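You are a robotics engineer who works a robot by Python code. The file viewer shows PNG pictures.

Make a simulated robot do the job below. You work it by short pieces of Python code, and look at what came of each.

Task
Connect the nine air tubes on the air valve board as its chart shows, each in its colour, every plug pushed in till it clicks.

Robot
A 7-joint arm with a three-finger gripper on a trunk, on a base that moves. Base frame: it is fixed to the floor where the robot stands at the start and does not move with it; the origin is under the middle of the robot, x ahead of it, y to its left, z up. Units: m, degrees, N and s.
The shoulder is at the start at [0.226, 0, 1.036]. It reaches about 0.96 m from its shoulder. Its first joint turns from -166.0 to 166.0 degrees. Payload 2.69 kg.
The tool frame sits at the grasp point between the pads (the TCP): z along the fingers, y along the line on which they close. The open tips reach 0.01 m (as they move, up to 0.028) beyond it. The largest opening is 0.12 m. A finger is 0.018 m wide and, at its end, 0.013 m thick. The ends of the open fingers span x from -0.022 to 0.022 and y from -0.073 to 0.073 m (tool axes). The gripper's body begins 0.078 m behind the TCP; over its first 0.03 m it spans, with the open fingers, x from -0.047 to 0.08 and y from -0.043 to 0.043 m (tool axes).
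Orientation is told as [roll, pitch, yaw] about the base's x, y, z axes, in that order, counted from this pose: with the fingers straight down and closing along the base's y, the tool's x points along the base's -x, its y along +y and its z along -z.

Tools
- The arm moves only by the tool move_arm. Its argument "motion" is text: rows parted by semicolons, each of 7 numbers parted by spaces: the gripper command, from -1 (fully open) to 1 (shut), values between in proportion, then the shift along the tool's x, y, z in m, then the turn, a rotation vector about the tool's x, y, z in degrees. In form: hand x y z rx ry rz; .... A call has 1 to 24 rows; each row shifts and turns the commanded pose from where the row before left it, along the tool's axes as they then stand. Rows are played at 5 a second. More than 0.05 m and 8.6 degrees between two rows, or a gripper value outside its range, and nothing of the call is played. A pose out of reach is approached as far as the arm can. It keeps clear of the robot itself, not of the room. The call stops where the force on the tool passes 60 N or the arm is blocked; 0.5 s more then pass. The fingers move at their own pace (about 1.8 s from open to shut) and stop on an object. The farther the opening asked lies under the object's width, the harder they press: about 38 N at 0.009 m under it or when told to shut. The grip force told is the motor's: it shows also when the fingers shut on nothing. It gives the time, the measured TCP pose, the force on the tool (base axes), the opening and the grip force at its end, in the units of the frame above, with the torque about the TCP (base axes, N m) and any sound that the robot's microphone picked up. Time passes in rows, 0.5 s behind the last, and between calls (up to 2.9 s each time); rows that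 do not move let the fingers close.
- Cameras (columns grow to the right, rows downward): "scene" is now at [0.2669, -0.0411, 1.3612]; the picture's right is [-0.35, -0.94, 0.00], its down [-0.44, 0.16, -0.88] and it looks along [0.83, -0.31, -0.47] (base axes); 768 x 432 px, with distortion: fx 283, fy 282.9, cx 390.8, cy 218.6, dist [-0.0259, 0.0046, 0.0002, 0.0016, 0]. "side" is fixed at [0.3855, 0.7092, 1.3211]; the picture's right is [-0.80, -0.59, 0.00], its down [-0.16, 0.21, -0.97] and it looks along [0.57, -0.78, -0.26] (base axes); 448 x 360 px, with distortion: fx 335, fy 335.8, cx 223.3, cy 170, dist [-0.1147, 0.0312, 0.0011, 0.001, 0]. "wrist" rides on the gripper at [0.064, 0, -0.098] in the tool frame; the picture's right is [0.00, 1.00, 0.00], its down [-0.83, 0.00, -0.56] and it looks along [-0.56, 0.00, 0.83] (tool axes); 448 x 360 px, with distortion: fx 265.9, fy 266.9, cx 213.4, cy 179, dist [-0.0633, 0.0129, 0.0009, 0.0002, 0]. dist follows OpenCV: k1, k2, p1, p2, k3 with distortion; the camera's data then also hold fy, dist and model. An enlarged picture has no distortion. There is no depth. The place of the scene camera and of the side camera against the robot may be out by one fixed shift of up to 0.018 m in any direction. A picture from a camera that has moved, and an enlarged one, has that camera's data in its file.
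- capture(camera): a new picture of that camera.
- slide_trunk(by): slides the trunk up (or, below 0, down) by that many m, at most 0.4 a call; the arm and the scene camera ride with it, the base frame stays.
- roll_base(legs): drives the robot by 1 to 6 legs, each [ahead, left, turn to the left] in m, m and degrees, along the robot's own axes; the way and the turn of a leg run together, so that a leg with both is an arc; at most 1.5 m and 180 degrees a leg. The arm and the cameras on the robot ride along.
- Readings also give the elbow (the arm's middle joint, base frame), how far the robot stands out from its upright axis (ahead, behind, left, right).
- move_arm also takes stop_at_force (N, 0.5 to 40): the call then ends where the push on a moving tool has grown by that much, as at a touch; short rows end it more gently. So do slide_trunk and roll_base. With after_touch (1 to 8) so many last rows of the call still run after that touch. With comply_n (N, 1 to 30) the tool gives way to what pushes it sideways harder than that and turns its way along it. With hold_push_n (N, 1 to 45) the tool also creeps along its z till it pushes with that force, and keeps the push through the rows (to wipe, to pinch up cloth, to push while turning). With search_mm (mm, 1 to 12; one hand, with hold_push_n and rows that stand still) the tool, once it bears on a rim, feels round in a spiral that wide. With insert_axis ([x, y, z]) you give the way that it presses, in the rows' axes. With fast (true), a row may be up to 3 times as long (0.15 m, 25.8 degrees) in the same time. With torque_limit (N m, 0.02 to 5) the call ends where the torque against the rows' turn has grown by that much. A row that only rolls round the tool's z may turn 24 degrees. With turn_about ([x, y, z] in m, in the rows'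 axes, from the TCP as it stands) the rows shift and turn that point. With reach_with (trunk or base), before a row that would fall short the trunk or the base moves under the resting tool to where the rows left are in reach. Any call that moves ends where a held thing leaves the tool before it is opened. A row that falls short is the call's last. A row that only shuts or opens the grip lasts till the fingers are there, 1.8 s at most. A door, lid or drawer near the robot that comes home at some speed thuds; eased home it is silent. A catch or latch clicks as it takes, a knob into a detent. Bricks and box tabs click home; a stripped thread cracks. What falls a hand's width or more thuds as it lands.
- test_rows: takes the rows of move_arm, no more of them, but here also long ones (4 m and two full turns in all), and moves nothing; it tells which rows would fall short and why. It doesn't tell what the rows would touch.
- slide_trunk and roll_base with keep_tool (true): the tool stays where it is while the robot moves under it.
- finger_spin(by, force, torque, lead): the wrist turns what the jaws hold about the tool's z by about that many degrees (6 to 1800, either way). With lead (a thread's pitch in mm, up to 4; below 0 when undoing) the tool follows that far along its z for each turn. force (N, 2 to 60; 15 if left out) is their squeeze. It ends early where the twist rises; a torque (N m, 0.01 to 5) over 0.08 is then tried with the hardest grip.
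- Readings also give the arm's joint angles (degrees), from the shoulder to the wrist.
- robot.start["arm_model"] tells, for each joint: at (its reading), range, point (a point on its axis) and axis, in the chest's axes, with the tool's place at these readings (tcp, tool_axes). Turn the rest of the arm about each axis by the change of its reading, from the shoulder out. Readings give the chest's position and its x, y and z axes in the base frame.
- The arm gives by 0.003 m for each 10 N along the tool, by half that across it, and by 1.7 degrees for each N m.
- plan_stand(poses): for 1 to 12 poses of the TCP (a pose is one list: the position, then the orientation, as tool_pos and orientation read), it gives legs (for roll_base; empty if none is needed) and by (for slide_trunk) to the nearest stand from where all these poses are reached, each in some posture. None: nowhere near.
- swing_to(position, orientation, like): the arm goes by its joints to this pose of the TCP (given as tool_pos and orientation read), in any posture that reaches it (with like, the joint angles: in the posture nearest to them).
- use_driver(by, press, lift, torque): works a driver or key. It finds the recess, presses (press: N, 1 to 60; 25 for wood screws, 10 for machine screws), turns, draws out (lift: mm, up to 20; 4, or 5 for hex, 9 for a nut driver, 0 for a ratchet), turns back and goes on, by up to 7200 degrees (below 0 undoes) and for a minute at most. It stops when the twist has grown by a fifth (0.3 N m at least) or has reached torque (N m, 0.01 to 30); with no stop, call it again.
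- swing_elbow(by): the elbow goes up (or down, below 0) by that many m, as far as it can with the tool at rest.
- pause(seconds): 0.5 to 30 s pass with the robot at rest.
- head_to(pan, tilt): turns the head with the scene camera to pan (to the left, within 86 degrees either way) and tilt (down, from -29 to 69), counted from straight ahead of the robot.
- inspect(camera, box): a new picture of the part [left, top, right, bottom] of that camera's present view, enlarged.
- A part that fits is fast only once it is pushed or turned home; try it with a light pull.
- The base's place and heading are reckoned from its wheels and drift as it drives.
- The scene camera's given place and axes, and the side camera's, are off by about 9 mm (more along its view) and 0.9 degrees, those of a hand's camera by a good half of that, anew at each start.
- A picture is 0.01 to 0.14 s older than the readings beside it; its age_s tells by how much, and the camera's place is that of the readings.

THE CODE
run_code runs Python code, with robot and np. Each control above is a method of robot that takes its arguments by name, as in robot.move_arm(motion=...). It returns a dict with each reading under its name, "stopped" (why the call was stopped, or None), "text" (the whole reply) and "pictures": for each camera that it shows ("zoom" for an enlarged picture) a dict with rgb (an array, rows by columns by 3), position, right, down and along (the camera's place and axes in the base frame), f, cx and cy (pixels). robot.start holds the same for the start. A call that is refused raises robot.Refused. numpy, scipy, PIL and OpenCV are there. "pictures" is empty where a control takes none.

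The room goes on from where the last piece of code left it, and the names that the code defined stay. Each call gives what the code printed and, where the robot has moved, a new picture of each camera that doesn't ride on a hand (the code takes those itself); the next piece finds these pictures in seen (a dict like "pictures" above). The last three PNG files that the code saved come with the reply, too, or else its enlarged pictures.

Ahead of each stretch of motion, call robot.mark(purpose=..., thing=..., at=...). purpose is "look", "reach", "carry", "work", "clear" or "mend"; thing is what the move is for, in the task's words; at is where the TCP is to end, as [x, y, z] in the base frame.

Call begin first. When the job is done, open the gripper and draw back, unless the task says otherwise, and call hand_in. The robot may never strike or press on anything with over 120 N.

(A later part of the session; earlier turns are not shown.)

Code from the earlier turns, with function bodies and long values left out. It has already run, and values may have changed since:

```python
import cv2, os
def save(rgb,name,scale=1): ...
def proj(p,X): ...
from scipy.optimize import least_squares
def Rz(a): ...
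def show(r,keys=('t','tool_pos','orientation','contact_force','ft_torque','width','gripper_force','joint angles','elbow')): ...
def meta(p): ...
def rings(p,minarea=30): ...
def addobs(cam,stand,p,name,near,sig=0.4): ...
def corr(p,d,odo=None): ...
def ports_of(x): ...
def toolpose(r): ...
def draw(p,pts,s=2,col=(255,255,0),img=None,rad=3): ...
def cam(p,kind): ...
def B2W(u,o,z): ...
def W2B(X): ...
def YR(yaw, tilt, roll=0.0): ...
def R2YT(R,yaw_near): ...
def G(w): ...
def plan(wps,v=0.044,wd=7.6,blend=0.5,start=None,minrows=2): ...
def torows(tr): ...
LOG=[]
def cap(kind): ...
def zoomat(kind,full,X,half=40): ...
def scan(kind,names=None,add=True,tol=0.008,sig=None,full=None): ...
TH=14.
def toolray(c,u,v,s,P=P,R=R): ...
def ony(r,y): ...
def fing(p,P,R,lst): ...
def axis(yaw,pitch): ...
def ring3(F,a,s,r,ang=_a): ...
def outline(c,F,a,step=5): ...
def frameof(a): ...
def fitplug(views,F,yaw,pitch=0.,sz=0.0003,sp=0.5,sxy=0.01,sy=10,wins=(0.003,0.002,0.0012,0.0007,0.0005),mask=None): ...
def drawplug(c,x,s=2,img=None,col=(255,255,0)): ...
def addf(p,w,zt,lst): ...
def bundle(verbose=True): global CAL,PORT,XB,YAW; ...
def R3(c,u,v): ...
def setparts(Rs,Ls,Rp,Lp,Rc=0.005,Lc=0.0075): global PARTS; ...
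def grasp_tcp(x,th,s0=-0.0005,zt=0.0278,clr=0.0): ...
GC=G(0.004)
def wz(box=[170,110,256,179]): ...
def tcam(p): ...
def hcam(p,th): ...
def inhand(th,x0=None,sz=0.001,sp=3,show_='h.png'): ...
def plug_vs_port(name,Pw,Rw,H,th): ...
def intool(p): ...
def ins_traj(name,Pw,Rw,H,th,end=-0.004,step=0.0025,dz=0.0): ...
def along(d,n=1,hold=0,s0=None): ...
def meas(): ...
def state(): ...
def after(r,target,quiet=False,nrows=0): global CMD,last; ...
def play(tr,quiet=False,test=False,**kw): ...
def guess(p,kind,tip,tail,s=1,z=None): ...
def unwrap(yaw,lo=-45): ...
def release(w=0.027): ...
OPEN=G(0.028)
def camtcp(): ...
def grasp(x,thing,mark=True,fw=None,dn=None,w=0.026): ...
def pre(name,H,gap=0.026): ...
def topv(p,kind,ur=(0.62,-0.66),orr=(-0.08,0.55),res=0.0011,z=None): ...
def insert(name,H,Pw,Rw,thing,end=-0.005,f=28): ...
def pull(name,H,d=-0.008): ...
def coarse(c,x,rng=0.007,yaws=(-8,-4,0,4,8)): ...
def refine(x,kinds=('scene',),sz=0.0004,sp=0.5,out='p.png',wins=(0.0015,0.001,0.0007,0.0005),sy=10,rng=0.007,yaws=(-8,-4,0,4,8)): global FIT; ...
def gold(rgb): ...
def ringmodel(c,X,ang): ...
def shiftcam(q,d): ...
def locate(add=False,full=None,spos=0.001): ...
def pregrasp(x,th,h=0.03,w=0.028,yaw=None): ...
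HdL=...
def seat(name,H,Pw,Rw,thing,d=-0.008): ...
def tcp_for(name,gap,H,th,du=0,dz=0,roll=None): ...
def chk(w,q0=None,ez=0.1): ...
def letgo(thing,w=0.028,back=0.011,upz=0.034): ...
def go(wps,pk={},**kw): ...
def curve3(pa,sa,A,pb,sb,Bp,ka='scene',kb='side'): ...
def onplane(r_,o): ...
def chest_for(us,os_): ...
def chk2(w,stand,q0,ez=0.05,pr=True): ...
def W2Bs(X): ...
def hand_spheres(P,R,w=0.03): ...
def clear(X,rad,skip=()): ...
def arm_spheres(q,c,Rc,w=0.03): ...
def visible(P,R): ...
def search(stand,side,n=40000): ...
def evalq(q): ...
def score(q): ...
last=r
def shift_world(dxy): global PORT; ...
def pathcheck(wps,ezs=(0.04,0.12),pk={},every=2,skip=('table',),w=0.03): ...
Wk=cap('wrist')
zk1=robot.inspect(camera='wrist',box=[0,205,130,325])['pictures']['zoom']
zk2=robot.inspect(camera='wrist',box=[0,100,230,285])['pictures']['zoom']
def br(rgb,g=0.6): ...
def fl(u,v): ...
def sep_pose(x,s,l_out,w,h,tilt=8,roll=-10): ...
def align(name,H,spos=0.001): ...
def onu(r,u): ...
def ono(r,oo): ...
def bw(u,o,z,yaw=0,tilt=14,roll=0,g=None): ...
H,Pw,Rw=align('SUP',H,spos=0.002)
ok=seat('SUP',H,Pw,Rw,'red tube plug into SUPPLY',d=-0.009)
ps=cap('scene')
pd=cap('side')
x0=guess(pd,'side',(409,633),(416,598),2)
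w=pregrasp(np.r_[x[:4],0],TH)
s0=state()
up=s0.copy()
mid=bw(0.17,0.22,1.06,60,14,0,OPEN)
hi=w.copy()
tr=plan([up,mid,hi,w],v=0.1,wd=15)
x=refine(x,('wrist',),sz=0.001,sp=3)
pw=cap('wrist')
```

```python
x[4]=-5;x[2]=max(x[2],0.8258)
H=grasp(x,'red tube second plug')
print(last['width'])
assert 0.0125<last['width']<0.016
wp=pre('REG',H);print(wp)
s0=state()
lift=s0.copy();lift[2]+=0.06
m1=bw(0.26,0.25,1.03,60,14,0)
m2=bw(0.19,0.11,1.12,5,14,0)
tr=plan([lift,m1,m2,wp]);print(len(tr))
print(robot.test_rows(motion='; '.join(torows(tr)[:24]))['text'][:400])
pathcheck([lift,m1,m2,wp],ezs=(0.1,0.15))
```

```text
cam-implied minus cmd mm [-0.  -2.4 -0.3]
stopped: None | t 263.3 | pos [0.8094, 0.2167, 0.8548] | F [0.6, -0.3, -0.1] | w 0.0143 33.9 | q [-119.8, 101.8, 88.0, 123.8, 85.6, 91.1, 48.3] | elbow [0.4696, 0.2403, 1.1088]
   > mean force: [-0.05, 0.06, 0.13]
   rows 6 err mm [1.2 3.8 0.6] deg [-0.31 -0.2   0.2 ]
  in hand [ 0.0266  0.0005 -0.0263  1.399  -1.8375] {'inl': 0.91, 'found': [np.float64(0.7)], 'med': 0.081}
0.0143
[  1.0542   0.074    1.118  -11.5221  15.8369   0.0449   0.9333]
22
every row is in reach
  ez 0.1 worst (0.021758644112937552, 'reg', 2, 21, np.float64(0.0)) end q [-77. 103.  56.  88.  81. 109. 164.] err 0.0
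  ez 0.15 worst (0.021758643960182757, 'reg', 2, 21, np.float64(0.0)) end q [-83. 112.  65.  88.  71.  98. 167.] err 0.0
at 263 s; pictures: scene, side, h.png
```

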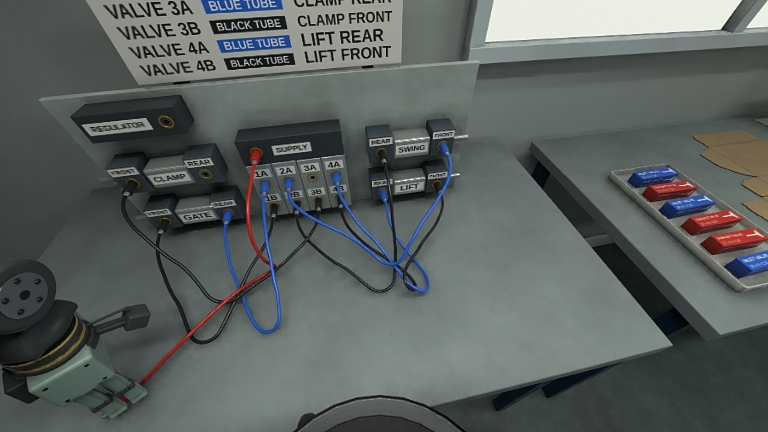

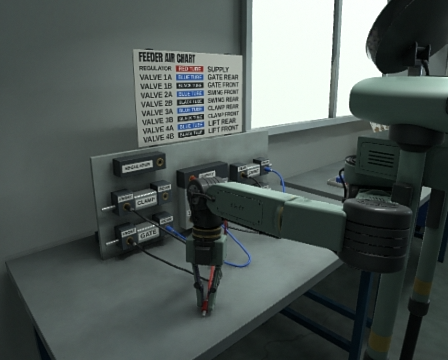

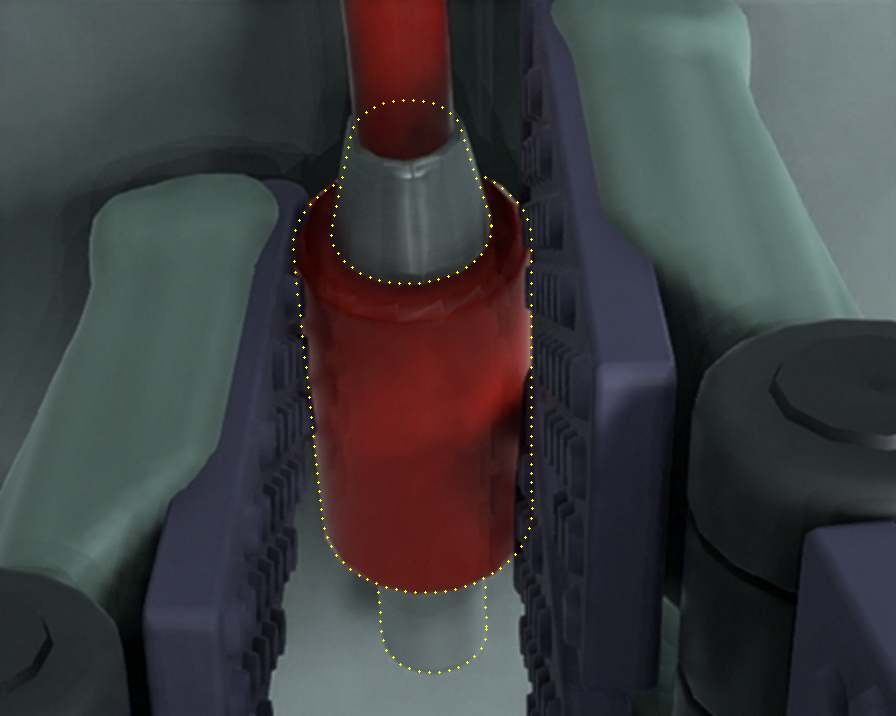

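```python
robot.mark(purpose='carry',thing='red tube plug to REGULATOR',at=list(wp[:3]))
r=go([lift,m1,m2,wp])
H,Pw,Rw=align('REG',H,spos=0.002)
```

```text
stopped: None | t 267.9 | pos [1.0539, 0.0733, 1.1178] | F [0.1, -0.8, -0.8] | w 0.0143 33.0 | q [-80.1, 107.4, 60.7, 87.8, 75.7, 103.2, 165.5] | elbow [0.7006, 0.2019, 1.1609]
   rows 21 err mm [-0.3 -0.7 -0.2] deg [-0.21  0.06 -0.14]
  in hand [ 0.0267  0.0005 -0.0263  1.5175 -1.7612] {'inl': 0.94, 'found': [np.float64(0.69)], 'med': 0.056}
  rings {'GF': 44, 'GR': 24, 'CF': 44, 'CR': 28, 'REG': 39, 'SUP': 44, '1A': 43, '2A': 30, '3A': 60, '1B': 43, '2B': 44, '3B': 19, '4B': 44} cam corr mm [-2.3  1.5 -0.2] deg [ 0.09 -0.02 -0.15] med res mm 0.071 | true-read mm [-1.2  1.4 -0.3]
  REG: front (u,o,z) mm [ 0.3 27.5 -0.4] tip [ 0.4 13.5 -0.3] yaw,pitch off [0.2 0.3]
at 268 s; pictures: scene, side, h.png
```

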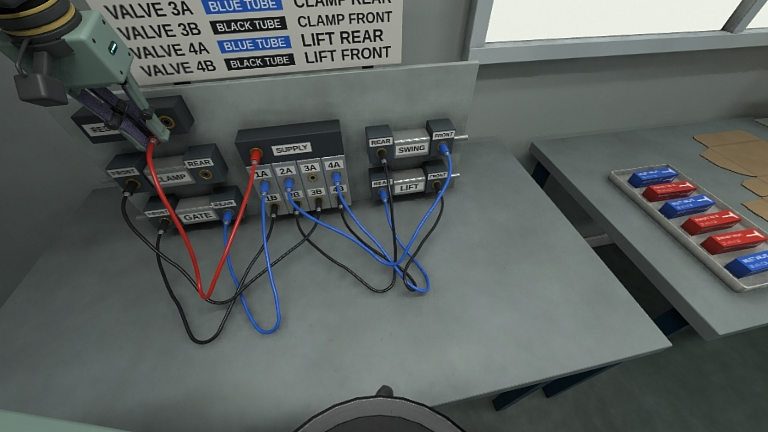

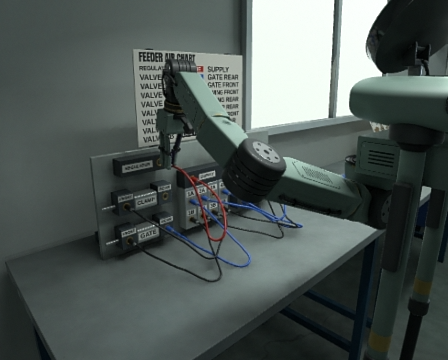

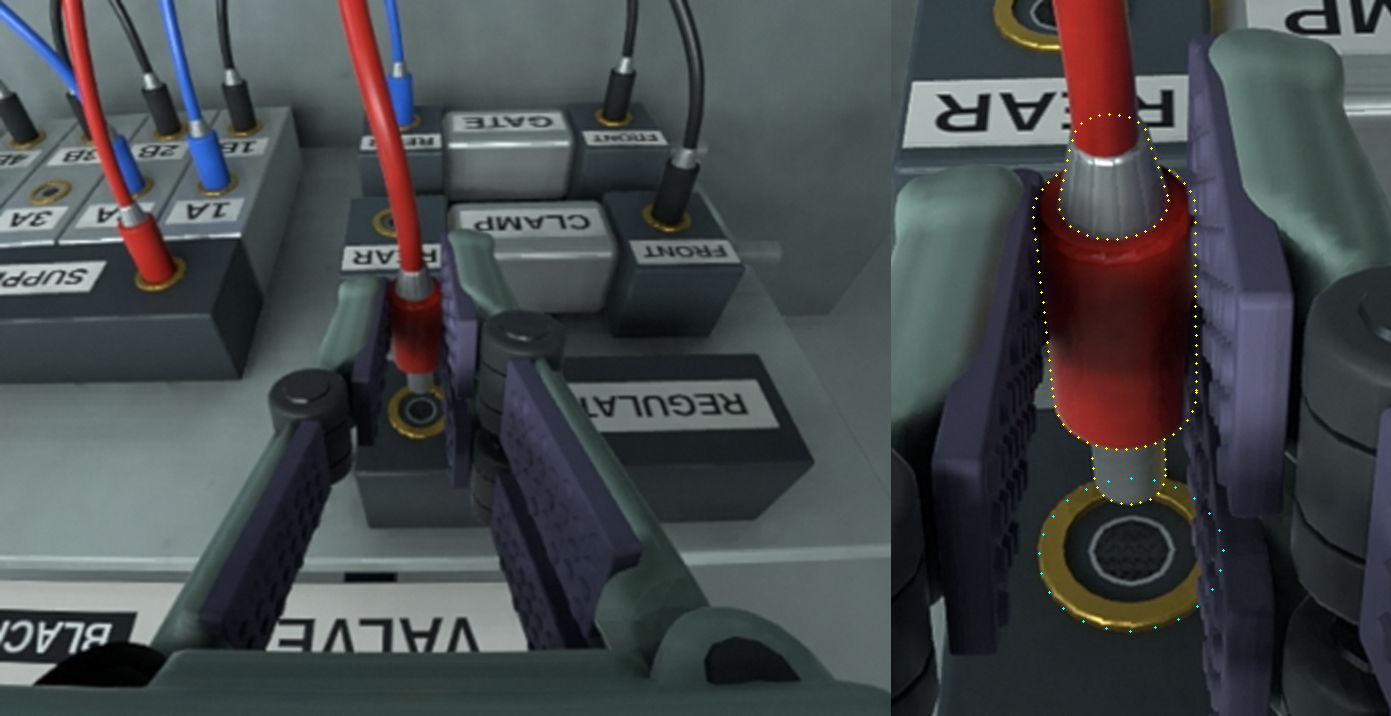

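```python
print(robot.test_rows(motion='; '.join(torows(ins_traj('REG',Pw,Rw,H,TH,end=-0.005,step=0.003))))['text'][:300])
ok=seat('REG',H,Pw,Rw,'red tube plug into REGULATOR',d=-0.009);print(ok)
```

```text
every row is in reach
stopped: None | t 270.6 | pos [1.0792, 0.0678, 1.1189] | F [-16.8, 3.4, 1.5] | w 0.0143 33.0 | q [-75.2, 108.7, 63.3, 81.6, 77.0, 103.7, 166.9] | elbow [0.7252, 0.1842, 1.1675]
   > heard: snap
   rows 10 err mm [-5.5 -0.9  0.9] deg [ 0.22 -0.96 -0.14]
stopped: None | t 271.5 | pos [1.0802, 0.0678, 1.1179] | F [4.6, 1.9, 1.3] | w 0.0143 33.3 | q [-76.4, 108.3, 62.6, 83.4, 77.2, 102.5, 166.5] | elbow [0.7207, 0.1894, 1.1634]
   > mean force: [5.04, 1.21, 1.84]
   rows 4 err mm [ 4.4 -2.5 -0.1] deg [0.2  0.34 0.15]
  rings {'GF': 44, 'GR': 24, 'CF': 44, 'CR': 34, 'REG': 19, 'SUP': 45, '1A': 43, '2A': 22, '3A': 53, '1B': 43, '2B': 31, '3B': 18, '4B': 24} cam corr mm [-1.5  1.7 -0.8] deg [ 0.09 -0.07 -0.05] med res mm 0.072 | true-read mm [-2.2  2.   0.2]
  REG: front (u,o,z) mm [0.2 1.7 0.3] tip [  0.3 -12.3   0.4] yaw,pitch off [0.4 0.4]
False
at 272 s; pictures: scene, side, h.png
```

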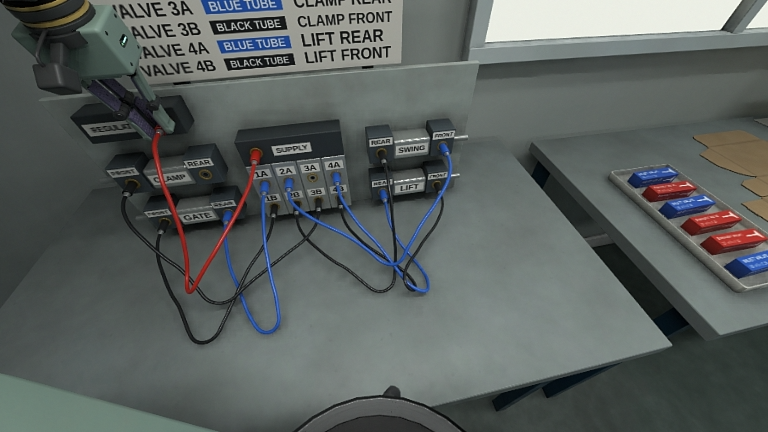

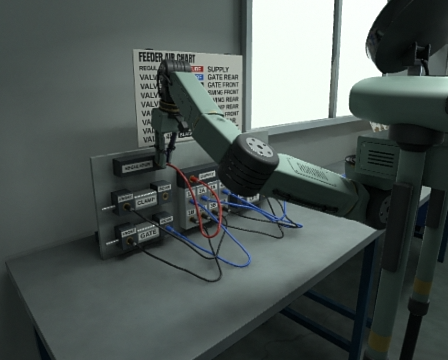

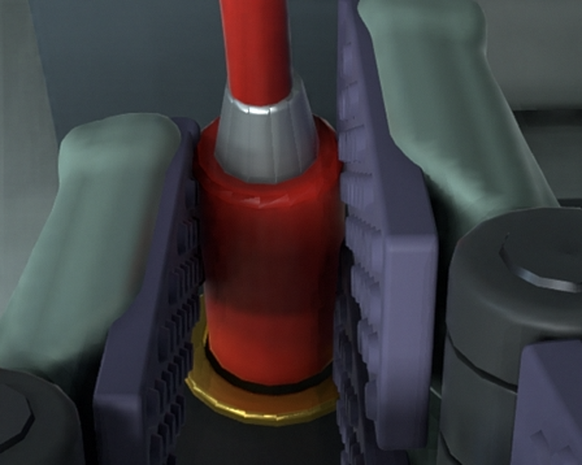

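```python
Hn,inf,z=inhand(TH,H);print(Hn,inf)
Pw,Rw=locate(add=False);o=plug_vs_port('REG',Pw,Rw,Hn,TH)
c=cam(cap('side'),'side')
ims=[]
for n in ['REG','SUP']:
    u,v=proj(c,PORT[n])[0]
    zz=robot.inspect(camera='side',box=[int(u-20),int(v-16),int(u+20),int(v+16)])['pictures']['zoom'];ims.append(zz['rgb'])
save(np.hstack(ims),'a.png',1.5)
```

```text
[ 0.0267  0.0002 -0.0263  0.8926 -1.7653] {'inl': 0.84, 'found': [np.float64(0.63)], 'med': 0.09}
  rings {'GF': 44, 'GR': 24, 'CF': 44, 'CR': 34, 'REG': 19, 'SUP': 45, '1A': 43, '2A': 22, '3A': 53, '1B': 43, '2B': 31, '3B': 18, '4B': 24} cam corr mm [-1.5  1.7 -0.8] deg [ 0.09 -0.07 -0.05] med res mm 0.067 | true-read mm [-2.2  2.   0.2]
  REG: front (u,o,z) mm [-0.1  1.6  0.3] tip [ -0.1 -12.4   0.4] yaw,pitch off [-0.2  0.4]
at 272 s; pictures: h.png, a.png
```

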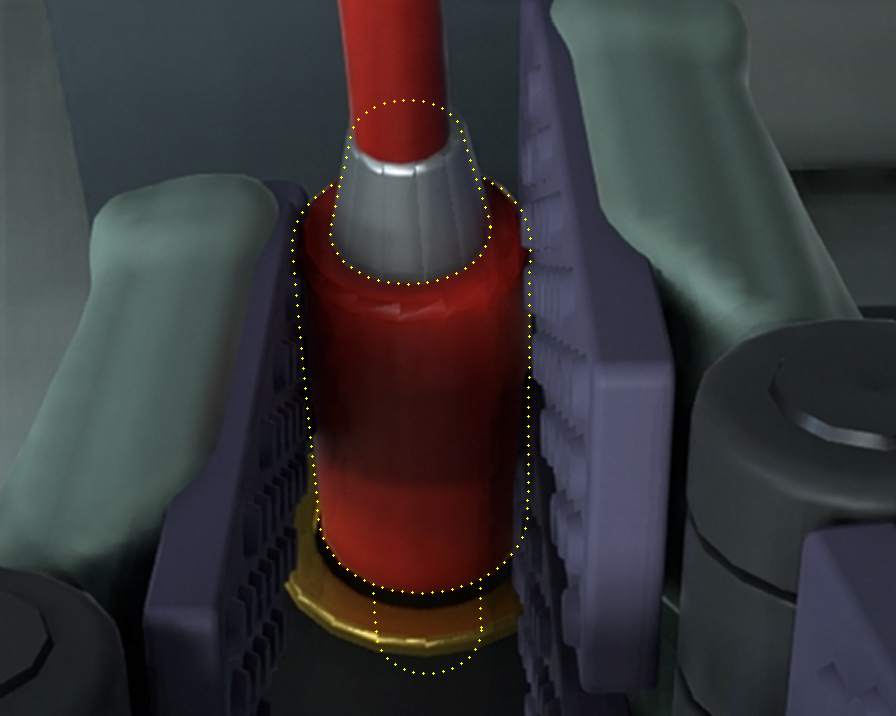

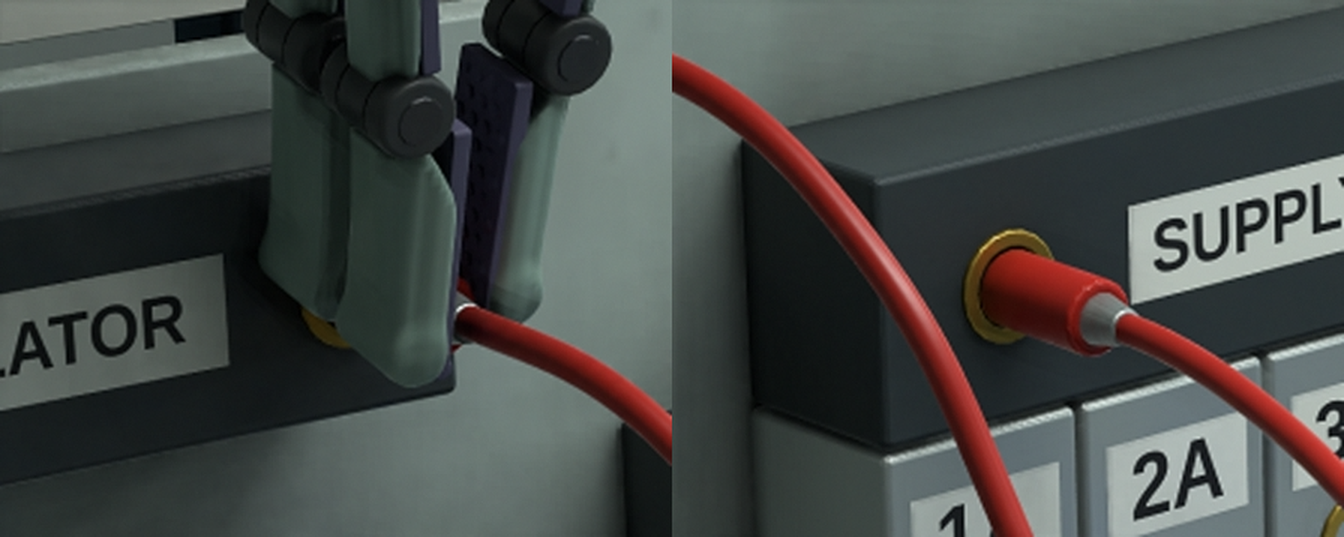

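```python
s0=state();a=s0.copy();a[6]=G(0.026)
robot.mark(purpose='clear',thing='red tube plug in REGULATOR',at=list(a[:3]))
r=play(np.vstack([s0,a]))
Pw,Rw=locate(add=False)
Hg=H.copy();Hg[0]+=0.003
Hn,inf,z=inhand(TH,Hg);print(Hn,inf)
o=plug_vs_port('REG',Pw,Rw,Hn,TH)
```

```text
stopped: None | t 272.7 | pos [1.0787, 0.0684, 1.119] | F [0.1, 0.2, -0.5] | w 0.0264 0.0 | q [-76.5, 108.2, 62.5, 83.6, 77.3, 102.5, 166.5] | elbow [0.719, 0.1886, 1.1662]
   > mean force: [0.11, 0.06, -0.05]
   rows 1 err mm [ 2.9 -1.9  1. ] deg [0.2  0.34 0.15]
  rings {'GF': 44, 'GR': 25, 'CF': 44, 'CR': 36, 'REG': 44, 'SUP': 45, '1A': 43, '2A': 22, '3A': 53, '1B': 43, '2B': 31, '3B': 18, '4B': 24} cam corr mm [-1.2  1.1 -1.1] deg [ 0.03 -0.07 -0.07] med res mm 0.074 | true-read mm [-1.7  1.9 -0.9]
[ 0.0281  0.0004 -0.0251  1.8377  1.4807] {'inl': 0.86, 'found': [np.float64(0.56)], 'med': 0.095}
  REG: front (u,o,z) mm [0.4 1.2 1.5] tip [  0.6 -12.8   2.4] yaw,pitch off [0.7 3.7]
at 273 s; pictures: scene, side, h.png
```

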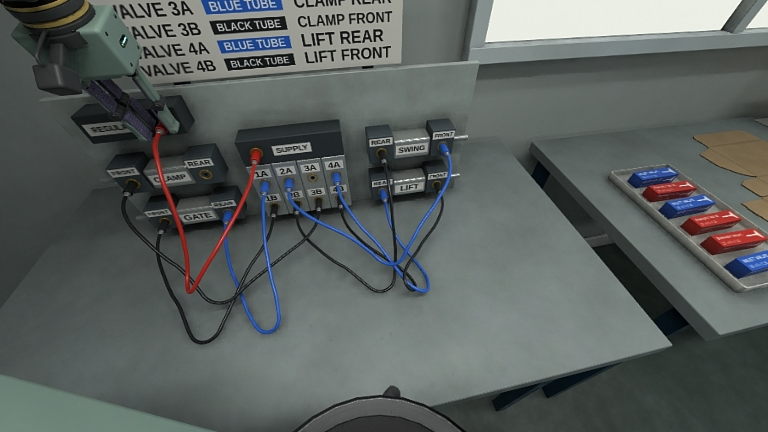

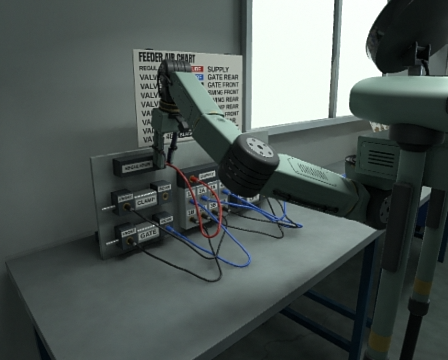

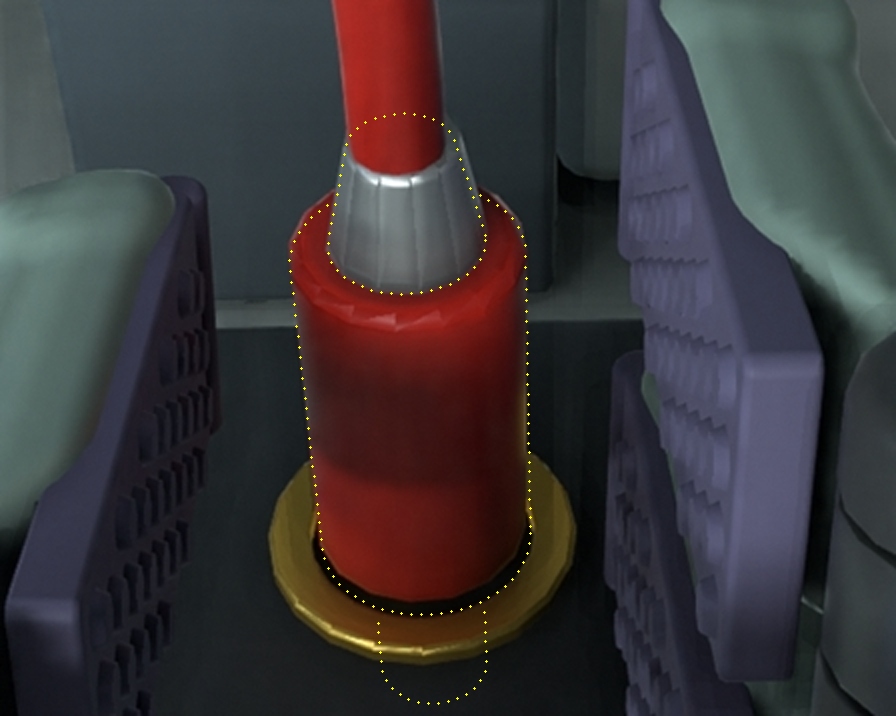

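```python
n_=Rz(YAW)@[1,0,0]
s0=state();a=s0.copy();a[:3]-=n_*0.003;b=a.copy();b[6]=GC
robot.mark(purpose='work',thing='red tube plug into REGULATOR',at=list(s0[:3]))
r=play(np.vstack([s0,a,b]))
H2,inf,z=inhand(TH,np.array([0.030,0.0003,-0.0262,1.0,-1.8]));print(H2,inf)
Pw,Rw=locate(add=False);o=plug_vs_port('REG',Pw,Rw,H2,TH)
r=play(along(0.011,4,0),stop_at_force=20)
Pw,Rw=locate(add=False);o=plug_vs_port('REG',Pw,Rw,H2,TH)
z=wz();save(z['rgb'],'a.png',2)
```

```text
stopped: None | t 274.2 | pos [1.0741, 0.069, 1.1185] | F [0.8, 0.7, -0.3] | w 0.0144 31.6 | q [-77.0, 108.2, 62.3, 84.1, 76.9, 103.0, 166.7] | elbow [0.717, 0.1926, 1.1637]
   rows 2 err mm [-0.2 -0.9 -0. ] deg [-0.15 -0.33  0.27]
[ 0.0324  0.0004 -0.0259  0.6995 -1.3088] {'inl': 0.89, 'found': [np.float64(0.62)], 'med': 0.053}
  rings {'GF': 45, 'GR': 24, 'CF': 45, 'CR': 32, 'REG': 26, 'SUP': 45, '1A': 43, '2A': 22, '3A': 60, '1B': 43, '2B': 33, '3B': 18, '4B': 28} cam corr mm [-1.2  1.3  0. ] deg [ 0.01 -0.07 -0.07] med res mm 0.075 | true-read mm [-1.7  2.1 -0.6]
  REG: front (u,o,z) mm [0.1 1.8 0.4] tip [ -0.  -12.2   0.6] yaw,pitch off [-0.8  0.5]
stopped: stopped in row 4: the force on the tool changed by as much as was asked; the commanded pose now lies on the row's line, as far along as the tool got | t 275.8 | pos [1.0755, 0.0702, 1.1189] | F [-3.6, 2.2, 0.9] | w 0.0144 31.3 | q [-76.2, 108.6, 62.9, 82.9, 76.9, 103.7, 166.6] | elbow [0.7211, 0.1876, 1.1658]
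   > stopped in row 4: the force on the tool changed by as much as was asked; the commanded pose now lies on the row's line, as far along as the tool got
   rows 4 err mm [-9.5  2.7  0.4] deg [ 0.22 -0.97  0.13]
  rings {'GF': 43, 'GR': 22, 'CF': 44, 'CR': 28, 'REG': 23, 'SUP': 45, '1A': 43, '2A': 22, '3A': 60, '1B': 43, '2B': 32, '3B': 19, '4B': 28} cam corr mm [-1.2  1.  -0.5] deg [-0.04  0.02 -0.06] med res mm 0.074 | true-read mm [-1.3  0.6 -0.5]
  REG: front (u,o,z) mm [0.4 0.4 0.4] tip [  0.3 -13.6   0.3] yaw,pitch off [-0.3 -0.4]
at 276 s; pictures: scene, side, h.png, a.png
```

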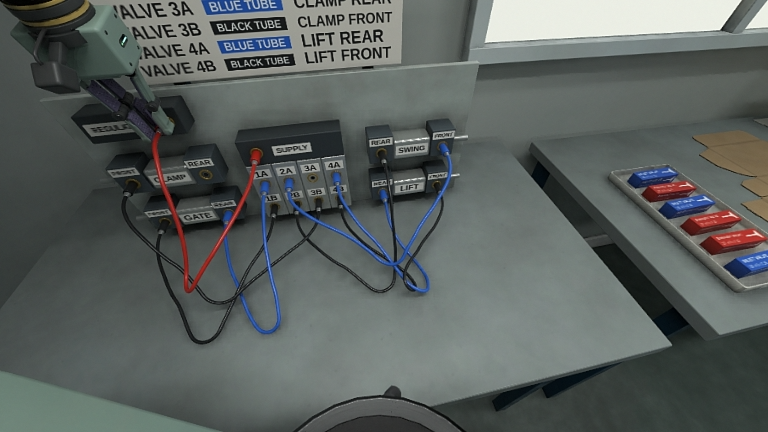

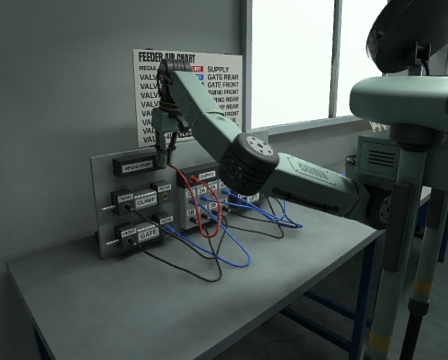

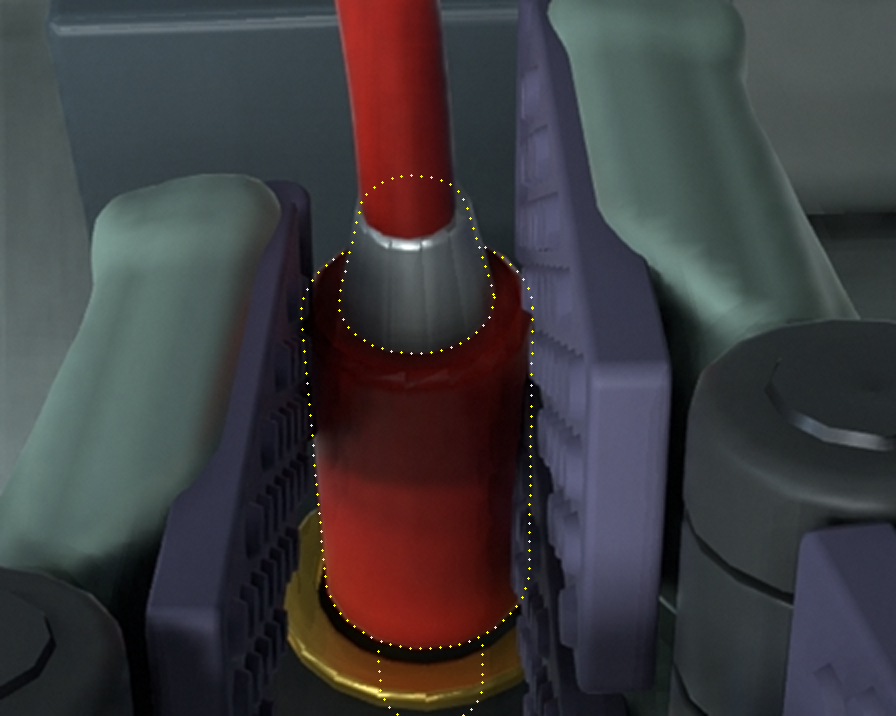

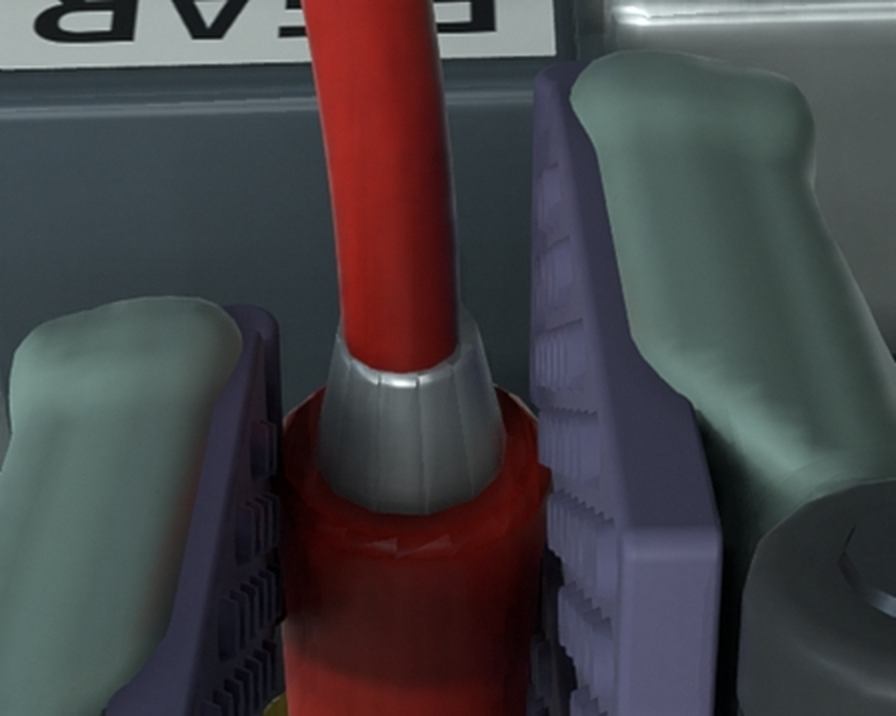

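```python
print(state(),meas())
o=pull('REG',H2,-0.006)
```

```text
[  1.0755   0.0702   1.1189 -11.3978  14.8003   0.3867   0.9333] [  1.0755   0.0702   1.1189 -11.3978  14.8003   0.3867   0.9333]
stopped: None | t 276.6 | pos [1.0749, 0.0696, 1.1177] | F [10.7, 2.5, 0.8] | w 0.0144 31.7 | q [-77.2, 108.1, 62.2, 84.5, 77.2, 102.6, 166.2] | elbow [0.7175, 0.1925, 1.1636]
   > mean force: [9.43, 2.7, 2.35]
   rows 4 err mm [ 5.3 -1.7 -1.2] deg [0.04 1.3  0.09]
  rings {'GF': 45, 'GR': 22, 'CF': 44, 'CR': 28, 'REG': 24, 'SUP': 45, '1A': 43, '2A': 22, '3A': 56, '1B': 43, '2B': 33, '3B': 18, '4B': 25} cam corr mm [-1.1  0.2 -1.1] deg [ 0.14 -0.03 -0.05] med res mm 0.072 | true-read mm [-1.4  1.3 -0.3]
  REG: front (u,o,z) mm [0.4 0.5 0.2] tip [  0.3 -13.5   0.4] yaw,pitch off [-0.5  0.9]
at 277 s; pictures: scene, side, h.png
```

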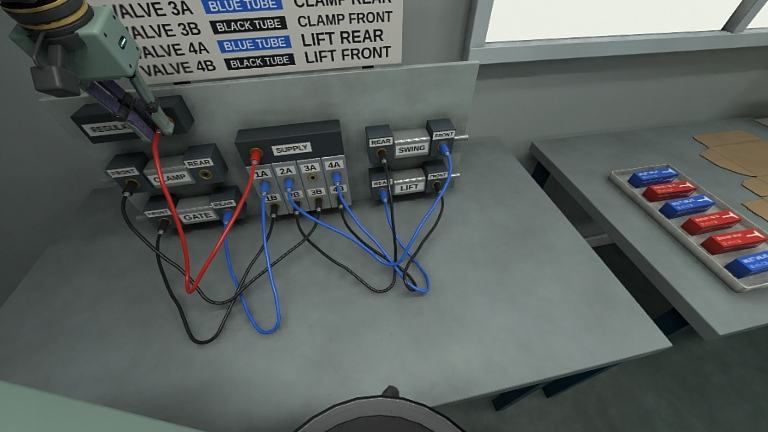

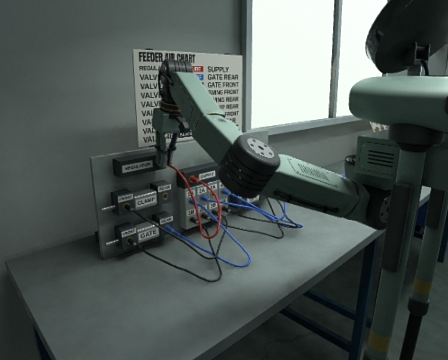

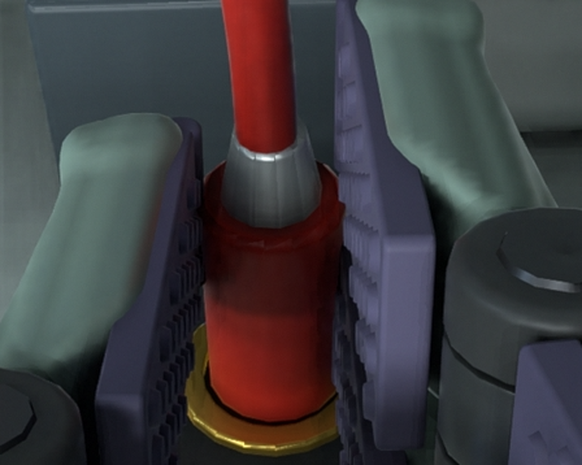

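```python
seenb=None
for i,(t_,m_,r_) in enumerate(LOG):
    b=tuple(np.round(r_['robot x, y, heading'],2))
    if seenb is None or np.abs(np.array(b)-seenb).max()>0.3 or np.abs(np.array(b[:2])-seenb[:2]).max()>0.02:
        print(i,r_['t'],b,list(r_['pictures'].keys()),r_['stands out'],r_['chest position']);seenb=np.array(b)
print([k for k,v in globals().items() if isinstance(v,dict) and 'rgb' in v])
z1=robot.inspect(camera='side',box=[260,200,448,360])['pictures']['zoom'];save(z1['rgb'],'a.png',2.2)
z2=robot.inspect(camera='side',box=[290,0,448,240])['pictures']['zoom'];save(z2['rgb'],'b.png',2.2)
z3=robot.inspect(camera='side',box=[0,220,170,360])['pictures']['zoom'];save(z3['rgb'],'c.png',2.2)
print(W2B(cam(pd,'side')['position']))
```

```text
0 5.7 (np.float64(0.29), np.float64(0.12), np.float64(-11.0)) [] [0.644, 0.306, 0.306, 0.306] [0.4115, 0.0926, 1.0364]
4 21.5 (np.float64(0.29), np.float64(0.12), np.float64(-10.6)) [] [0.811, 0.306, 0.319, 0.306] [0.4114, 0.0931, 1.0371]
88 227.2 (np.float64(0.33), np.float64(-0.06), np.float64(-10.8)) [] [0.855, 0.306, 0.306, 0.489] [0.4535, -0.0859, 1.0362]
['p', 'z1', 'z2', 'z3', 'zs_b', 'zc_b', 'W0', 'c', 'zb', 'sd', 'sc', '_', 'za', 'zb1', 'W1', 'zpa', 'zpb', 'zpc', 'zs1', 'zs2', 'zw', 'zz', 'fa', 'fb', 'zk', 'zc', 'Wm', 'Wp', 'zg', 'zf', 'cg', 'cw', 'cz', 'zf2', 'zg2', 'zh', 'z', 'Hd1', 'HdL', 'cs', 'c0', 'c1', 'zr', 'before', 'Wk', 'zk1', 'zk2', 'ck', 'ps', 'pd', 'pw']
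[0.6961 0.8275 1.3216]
at 277 s; pictures: a.png, b.png, c.png
```

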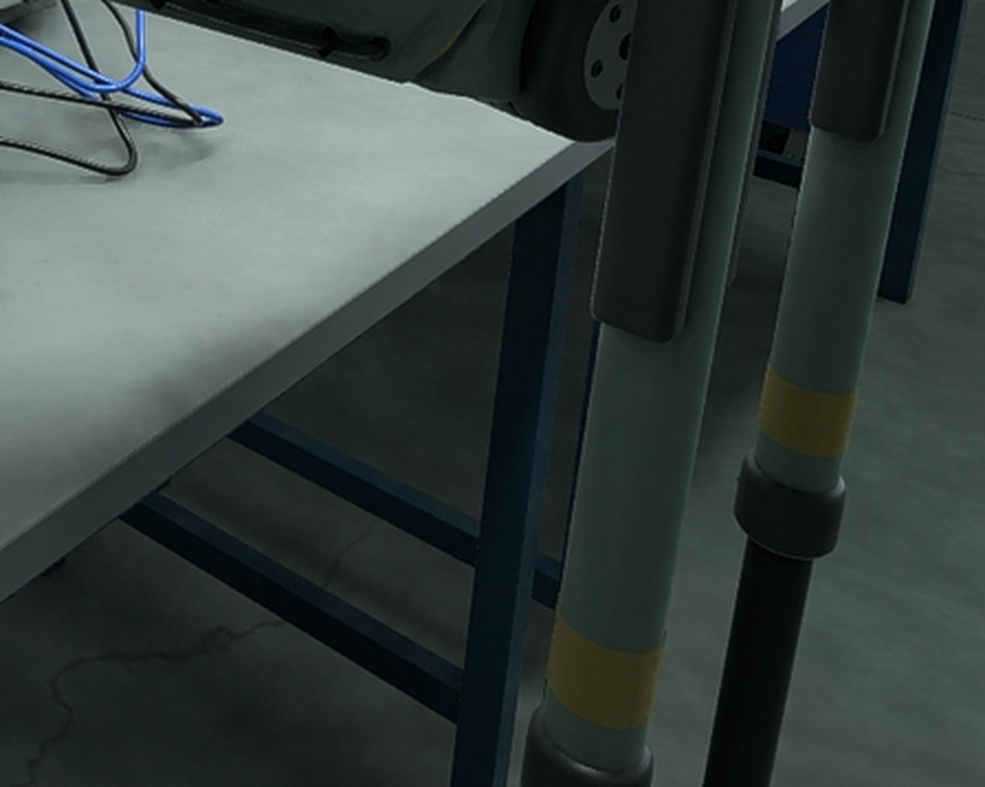

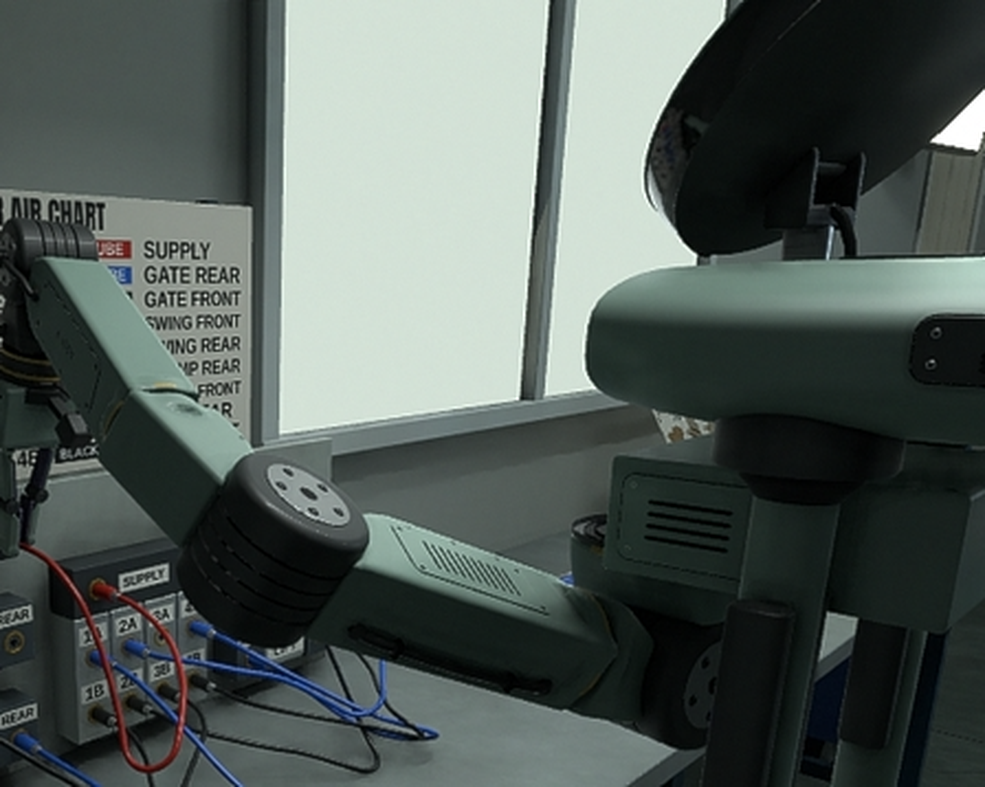

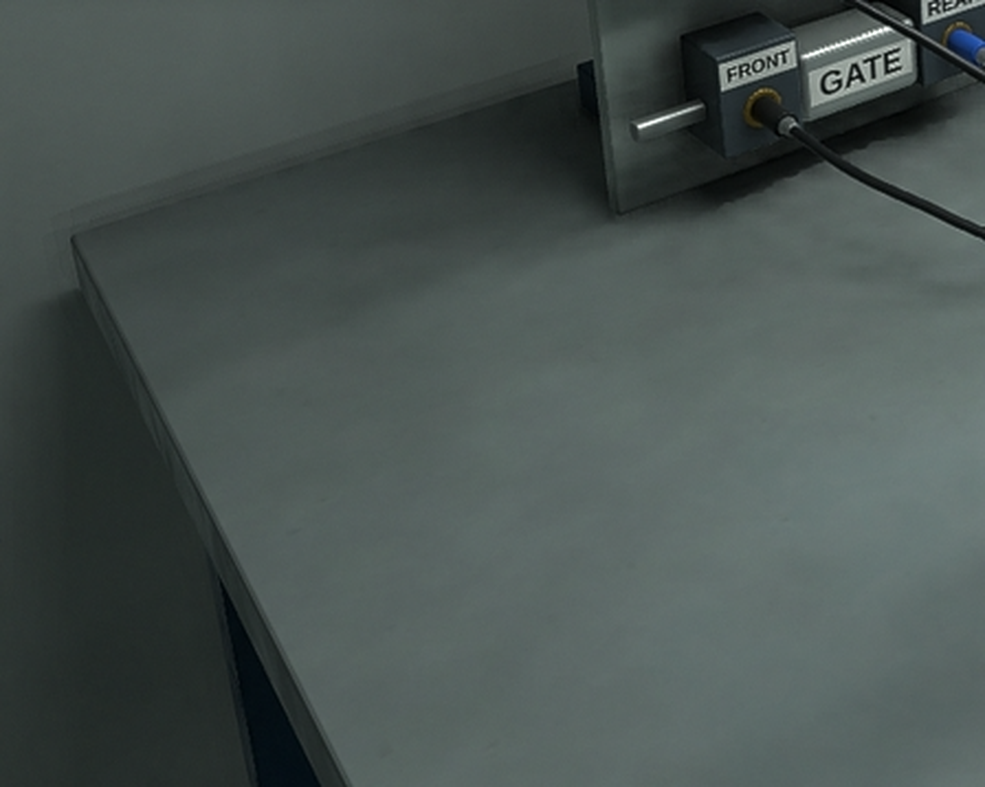

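```python
cz1=cam(z1,'side')
bx,by,bh=last['robot x, y, heading']
def rp(a,b,zz): return np.array([bx,by,0])+Rz(bh)@[a,b,zz]
def f(v):
    a,b,zz=v
    return np.r_[proj(cz1,rp(a,b,zz))[0]*2.2-[609.5,631],proj(cz1,rp(a,-b,zz))[0]*2.2-[811.5,379.5]]
s=least_squares(f,[0.1,0.12,0.7]);print(s.x,s.fun)
for sgn,wpx in((1,107),(-1,91)):
    X=rp(s.x[0],sgn*s.x[1],s.x[2]);dep=(X-cz1['position'])@cz1['along'];print(W2B(X),'dia',wpx/2.2/cz1['f']*dep)
print('base centre',W2B(rp(0,0,0)))
for k in ['Hd1','HdL','Wk','zk1','zk2','Wm','Wp','before','sd','sc','W0','W1']:
    v=globals()[k];print(k,v['rgb'].shape,np.round(W2B(np.array(v['position'])),3),np.round(Rz(YAW).T@np.array(v['along']),2))
save(HdL['rgb'],'a.png',2);save(Wk['rgb'],'b.png',2);save(np.hstack([cv2.resize(zk1['rgb'],(600,480)),cv2.resize(zk2['rgb'],(600,480))]),'c.png',1)
```

```text
[0.1037 0.1411 0.8084] [-1.7168 -1.4237  2.176   1.8046]
[0.0598 0.6371 0.8084] dia 0.04850602709575879
[-0.2225  0.6405  0.8084] dia 0.05228715209474552
base centre [-0.0801  0.7425  0.    ]
Hd1 (432, 768, 3) [0.072 0.588 1.297] [ 0.4  -0.09 -0.91]
HdL (432, 768, 3) [0.2   0.649 1.346] [ 0.07  0.81 -0.59]
Wk (360, 448, 3) [-0.536 -0.09   1.012] [-0.16  0.66 -0.74]
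zk1 (358, 448, 3) [-0.536 -0.09   1.012] [-0.16  0.66 -0.74]
zk2 (358, 448, 3) [-0.536 -0.09   1.012] [-0.16  0.66 -0.74]
Wm (360, 448, 3) [-0.081  0.279  1.047] [ 0.58  0.41 -0.7 ]
Wp (360, 448, 3) [0.069 0.139 0.982] [ 0.75  0.01 -0.67]
before (432, 768, 3) [0.066 0.561 1.325] [ 0.67 -0.15 -0.73]
sd (360, 448, 3) [0.69  0.823 1.321] [ 0.7  -0.66 -0.26]
sc (432, 768, 3) [-0.07   0.808  1.361] [ 0.87 -0.16 -0.47]
W0 (360, 448, 3) [-0.353  0.614  1.097] [ 0.55  0.1  -0.83]
W1 (360, 448, 3) [-0.27   0.41   1.097] [ 0.56 -0.01 -0.83]
at 277 s; pictures: a.png, b.png, c.png
```

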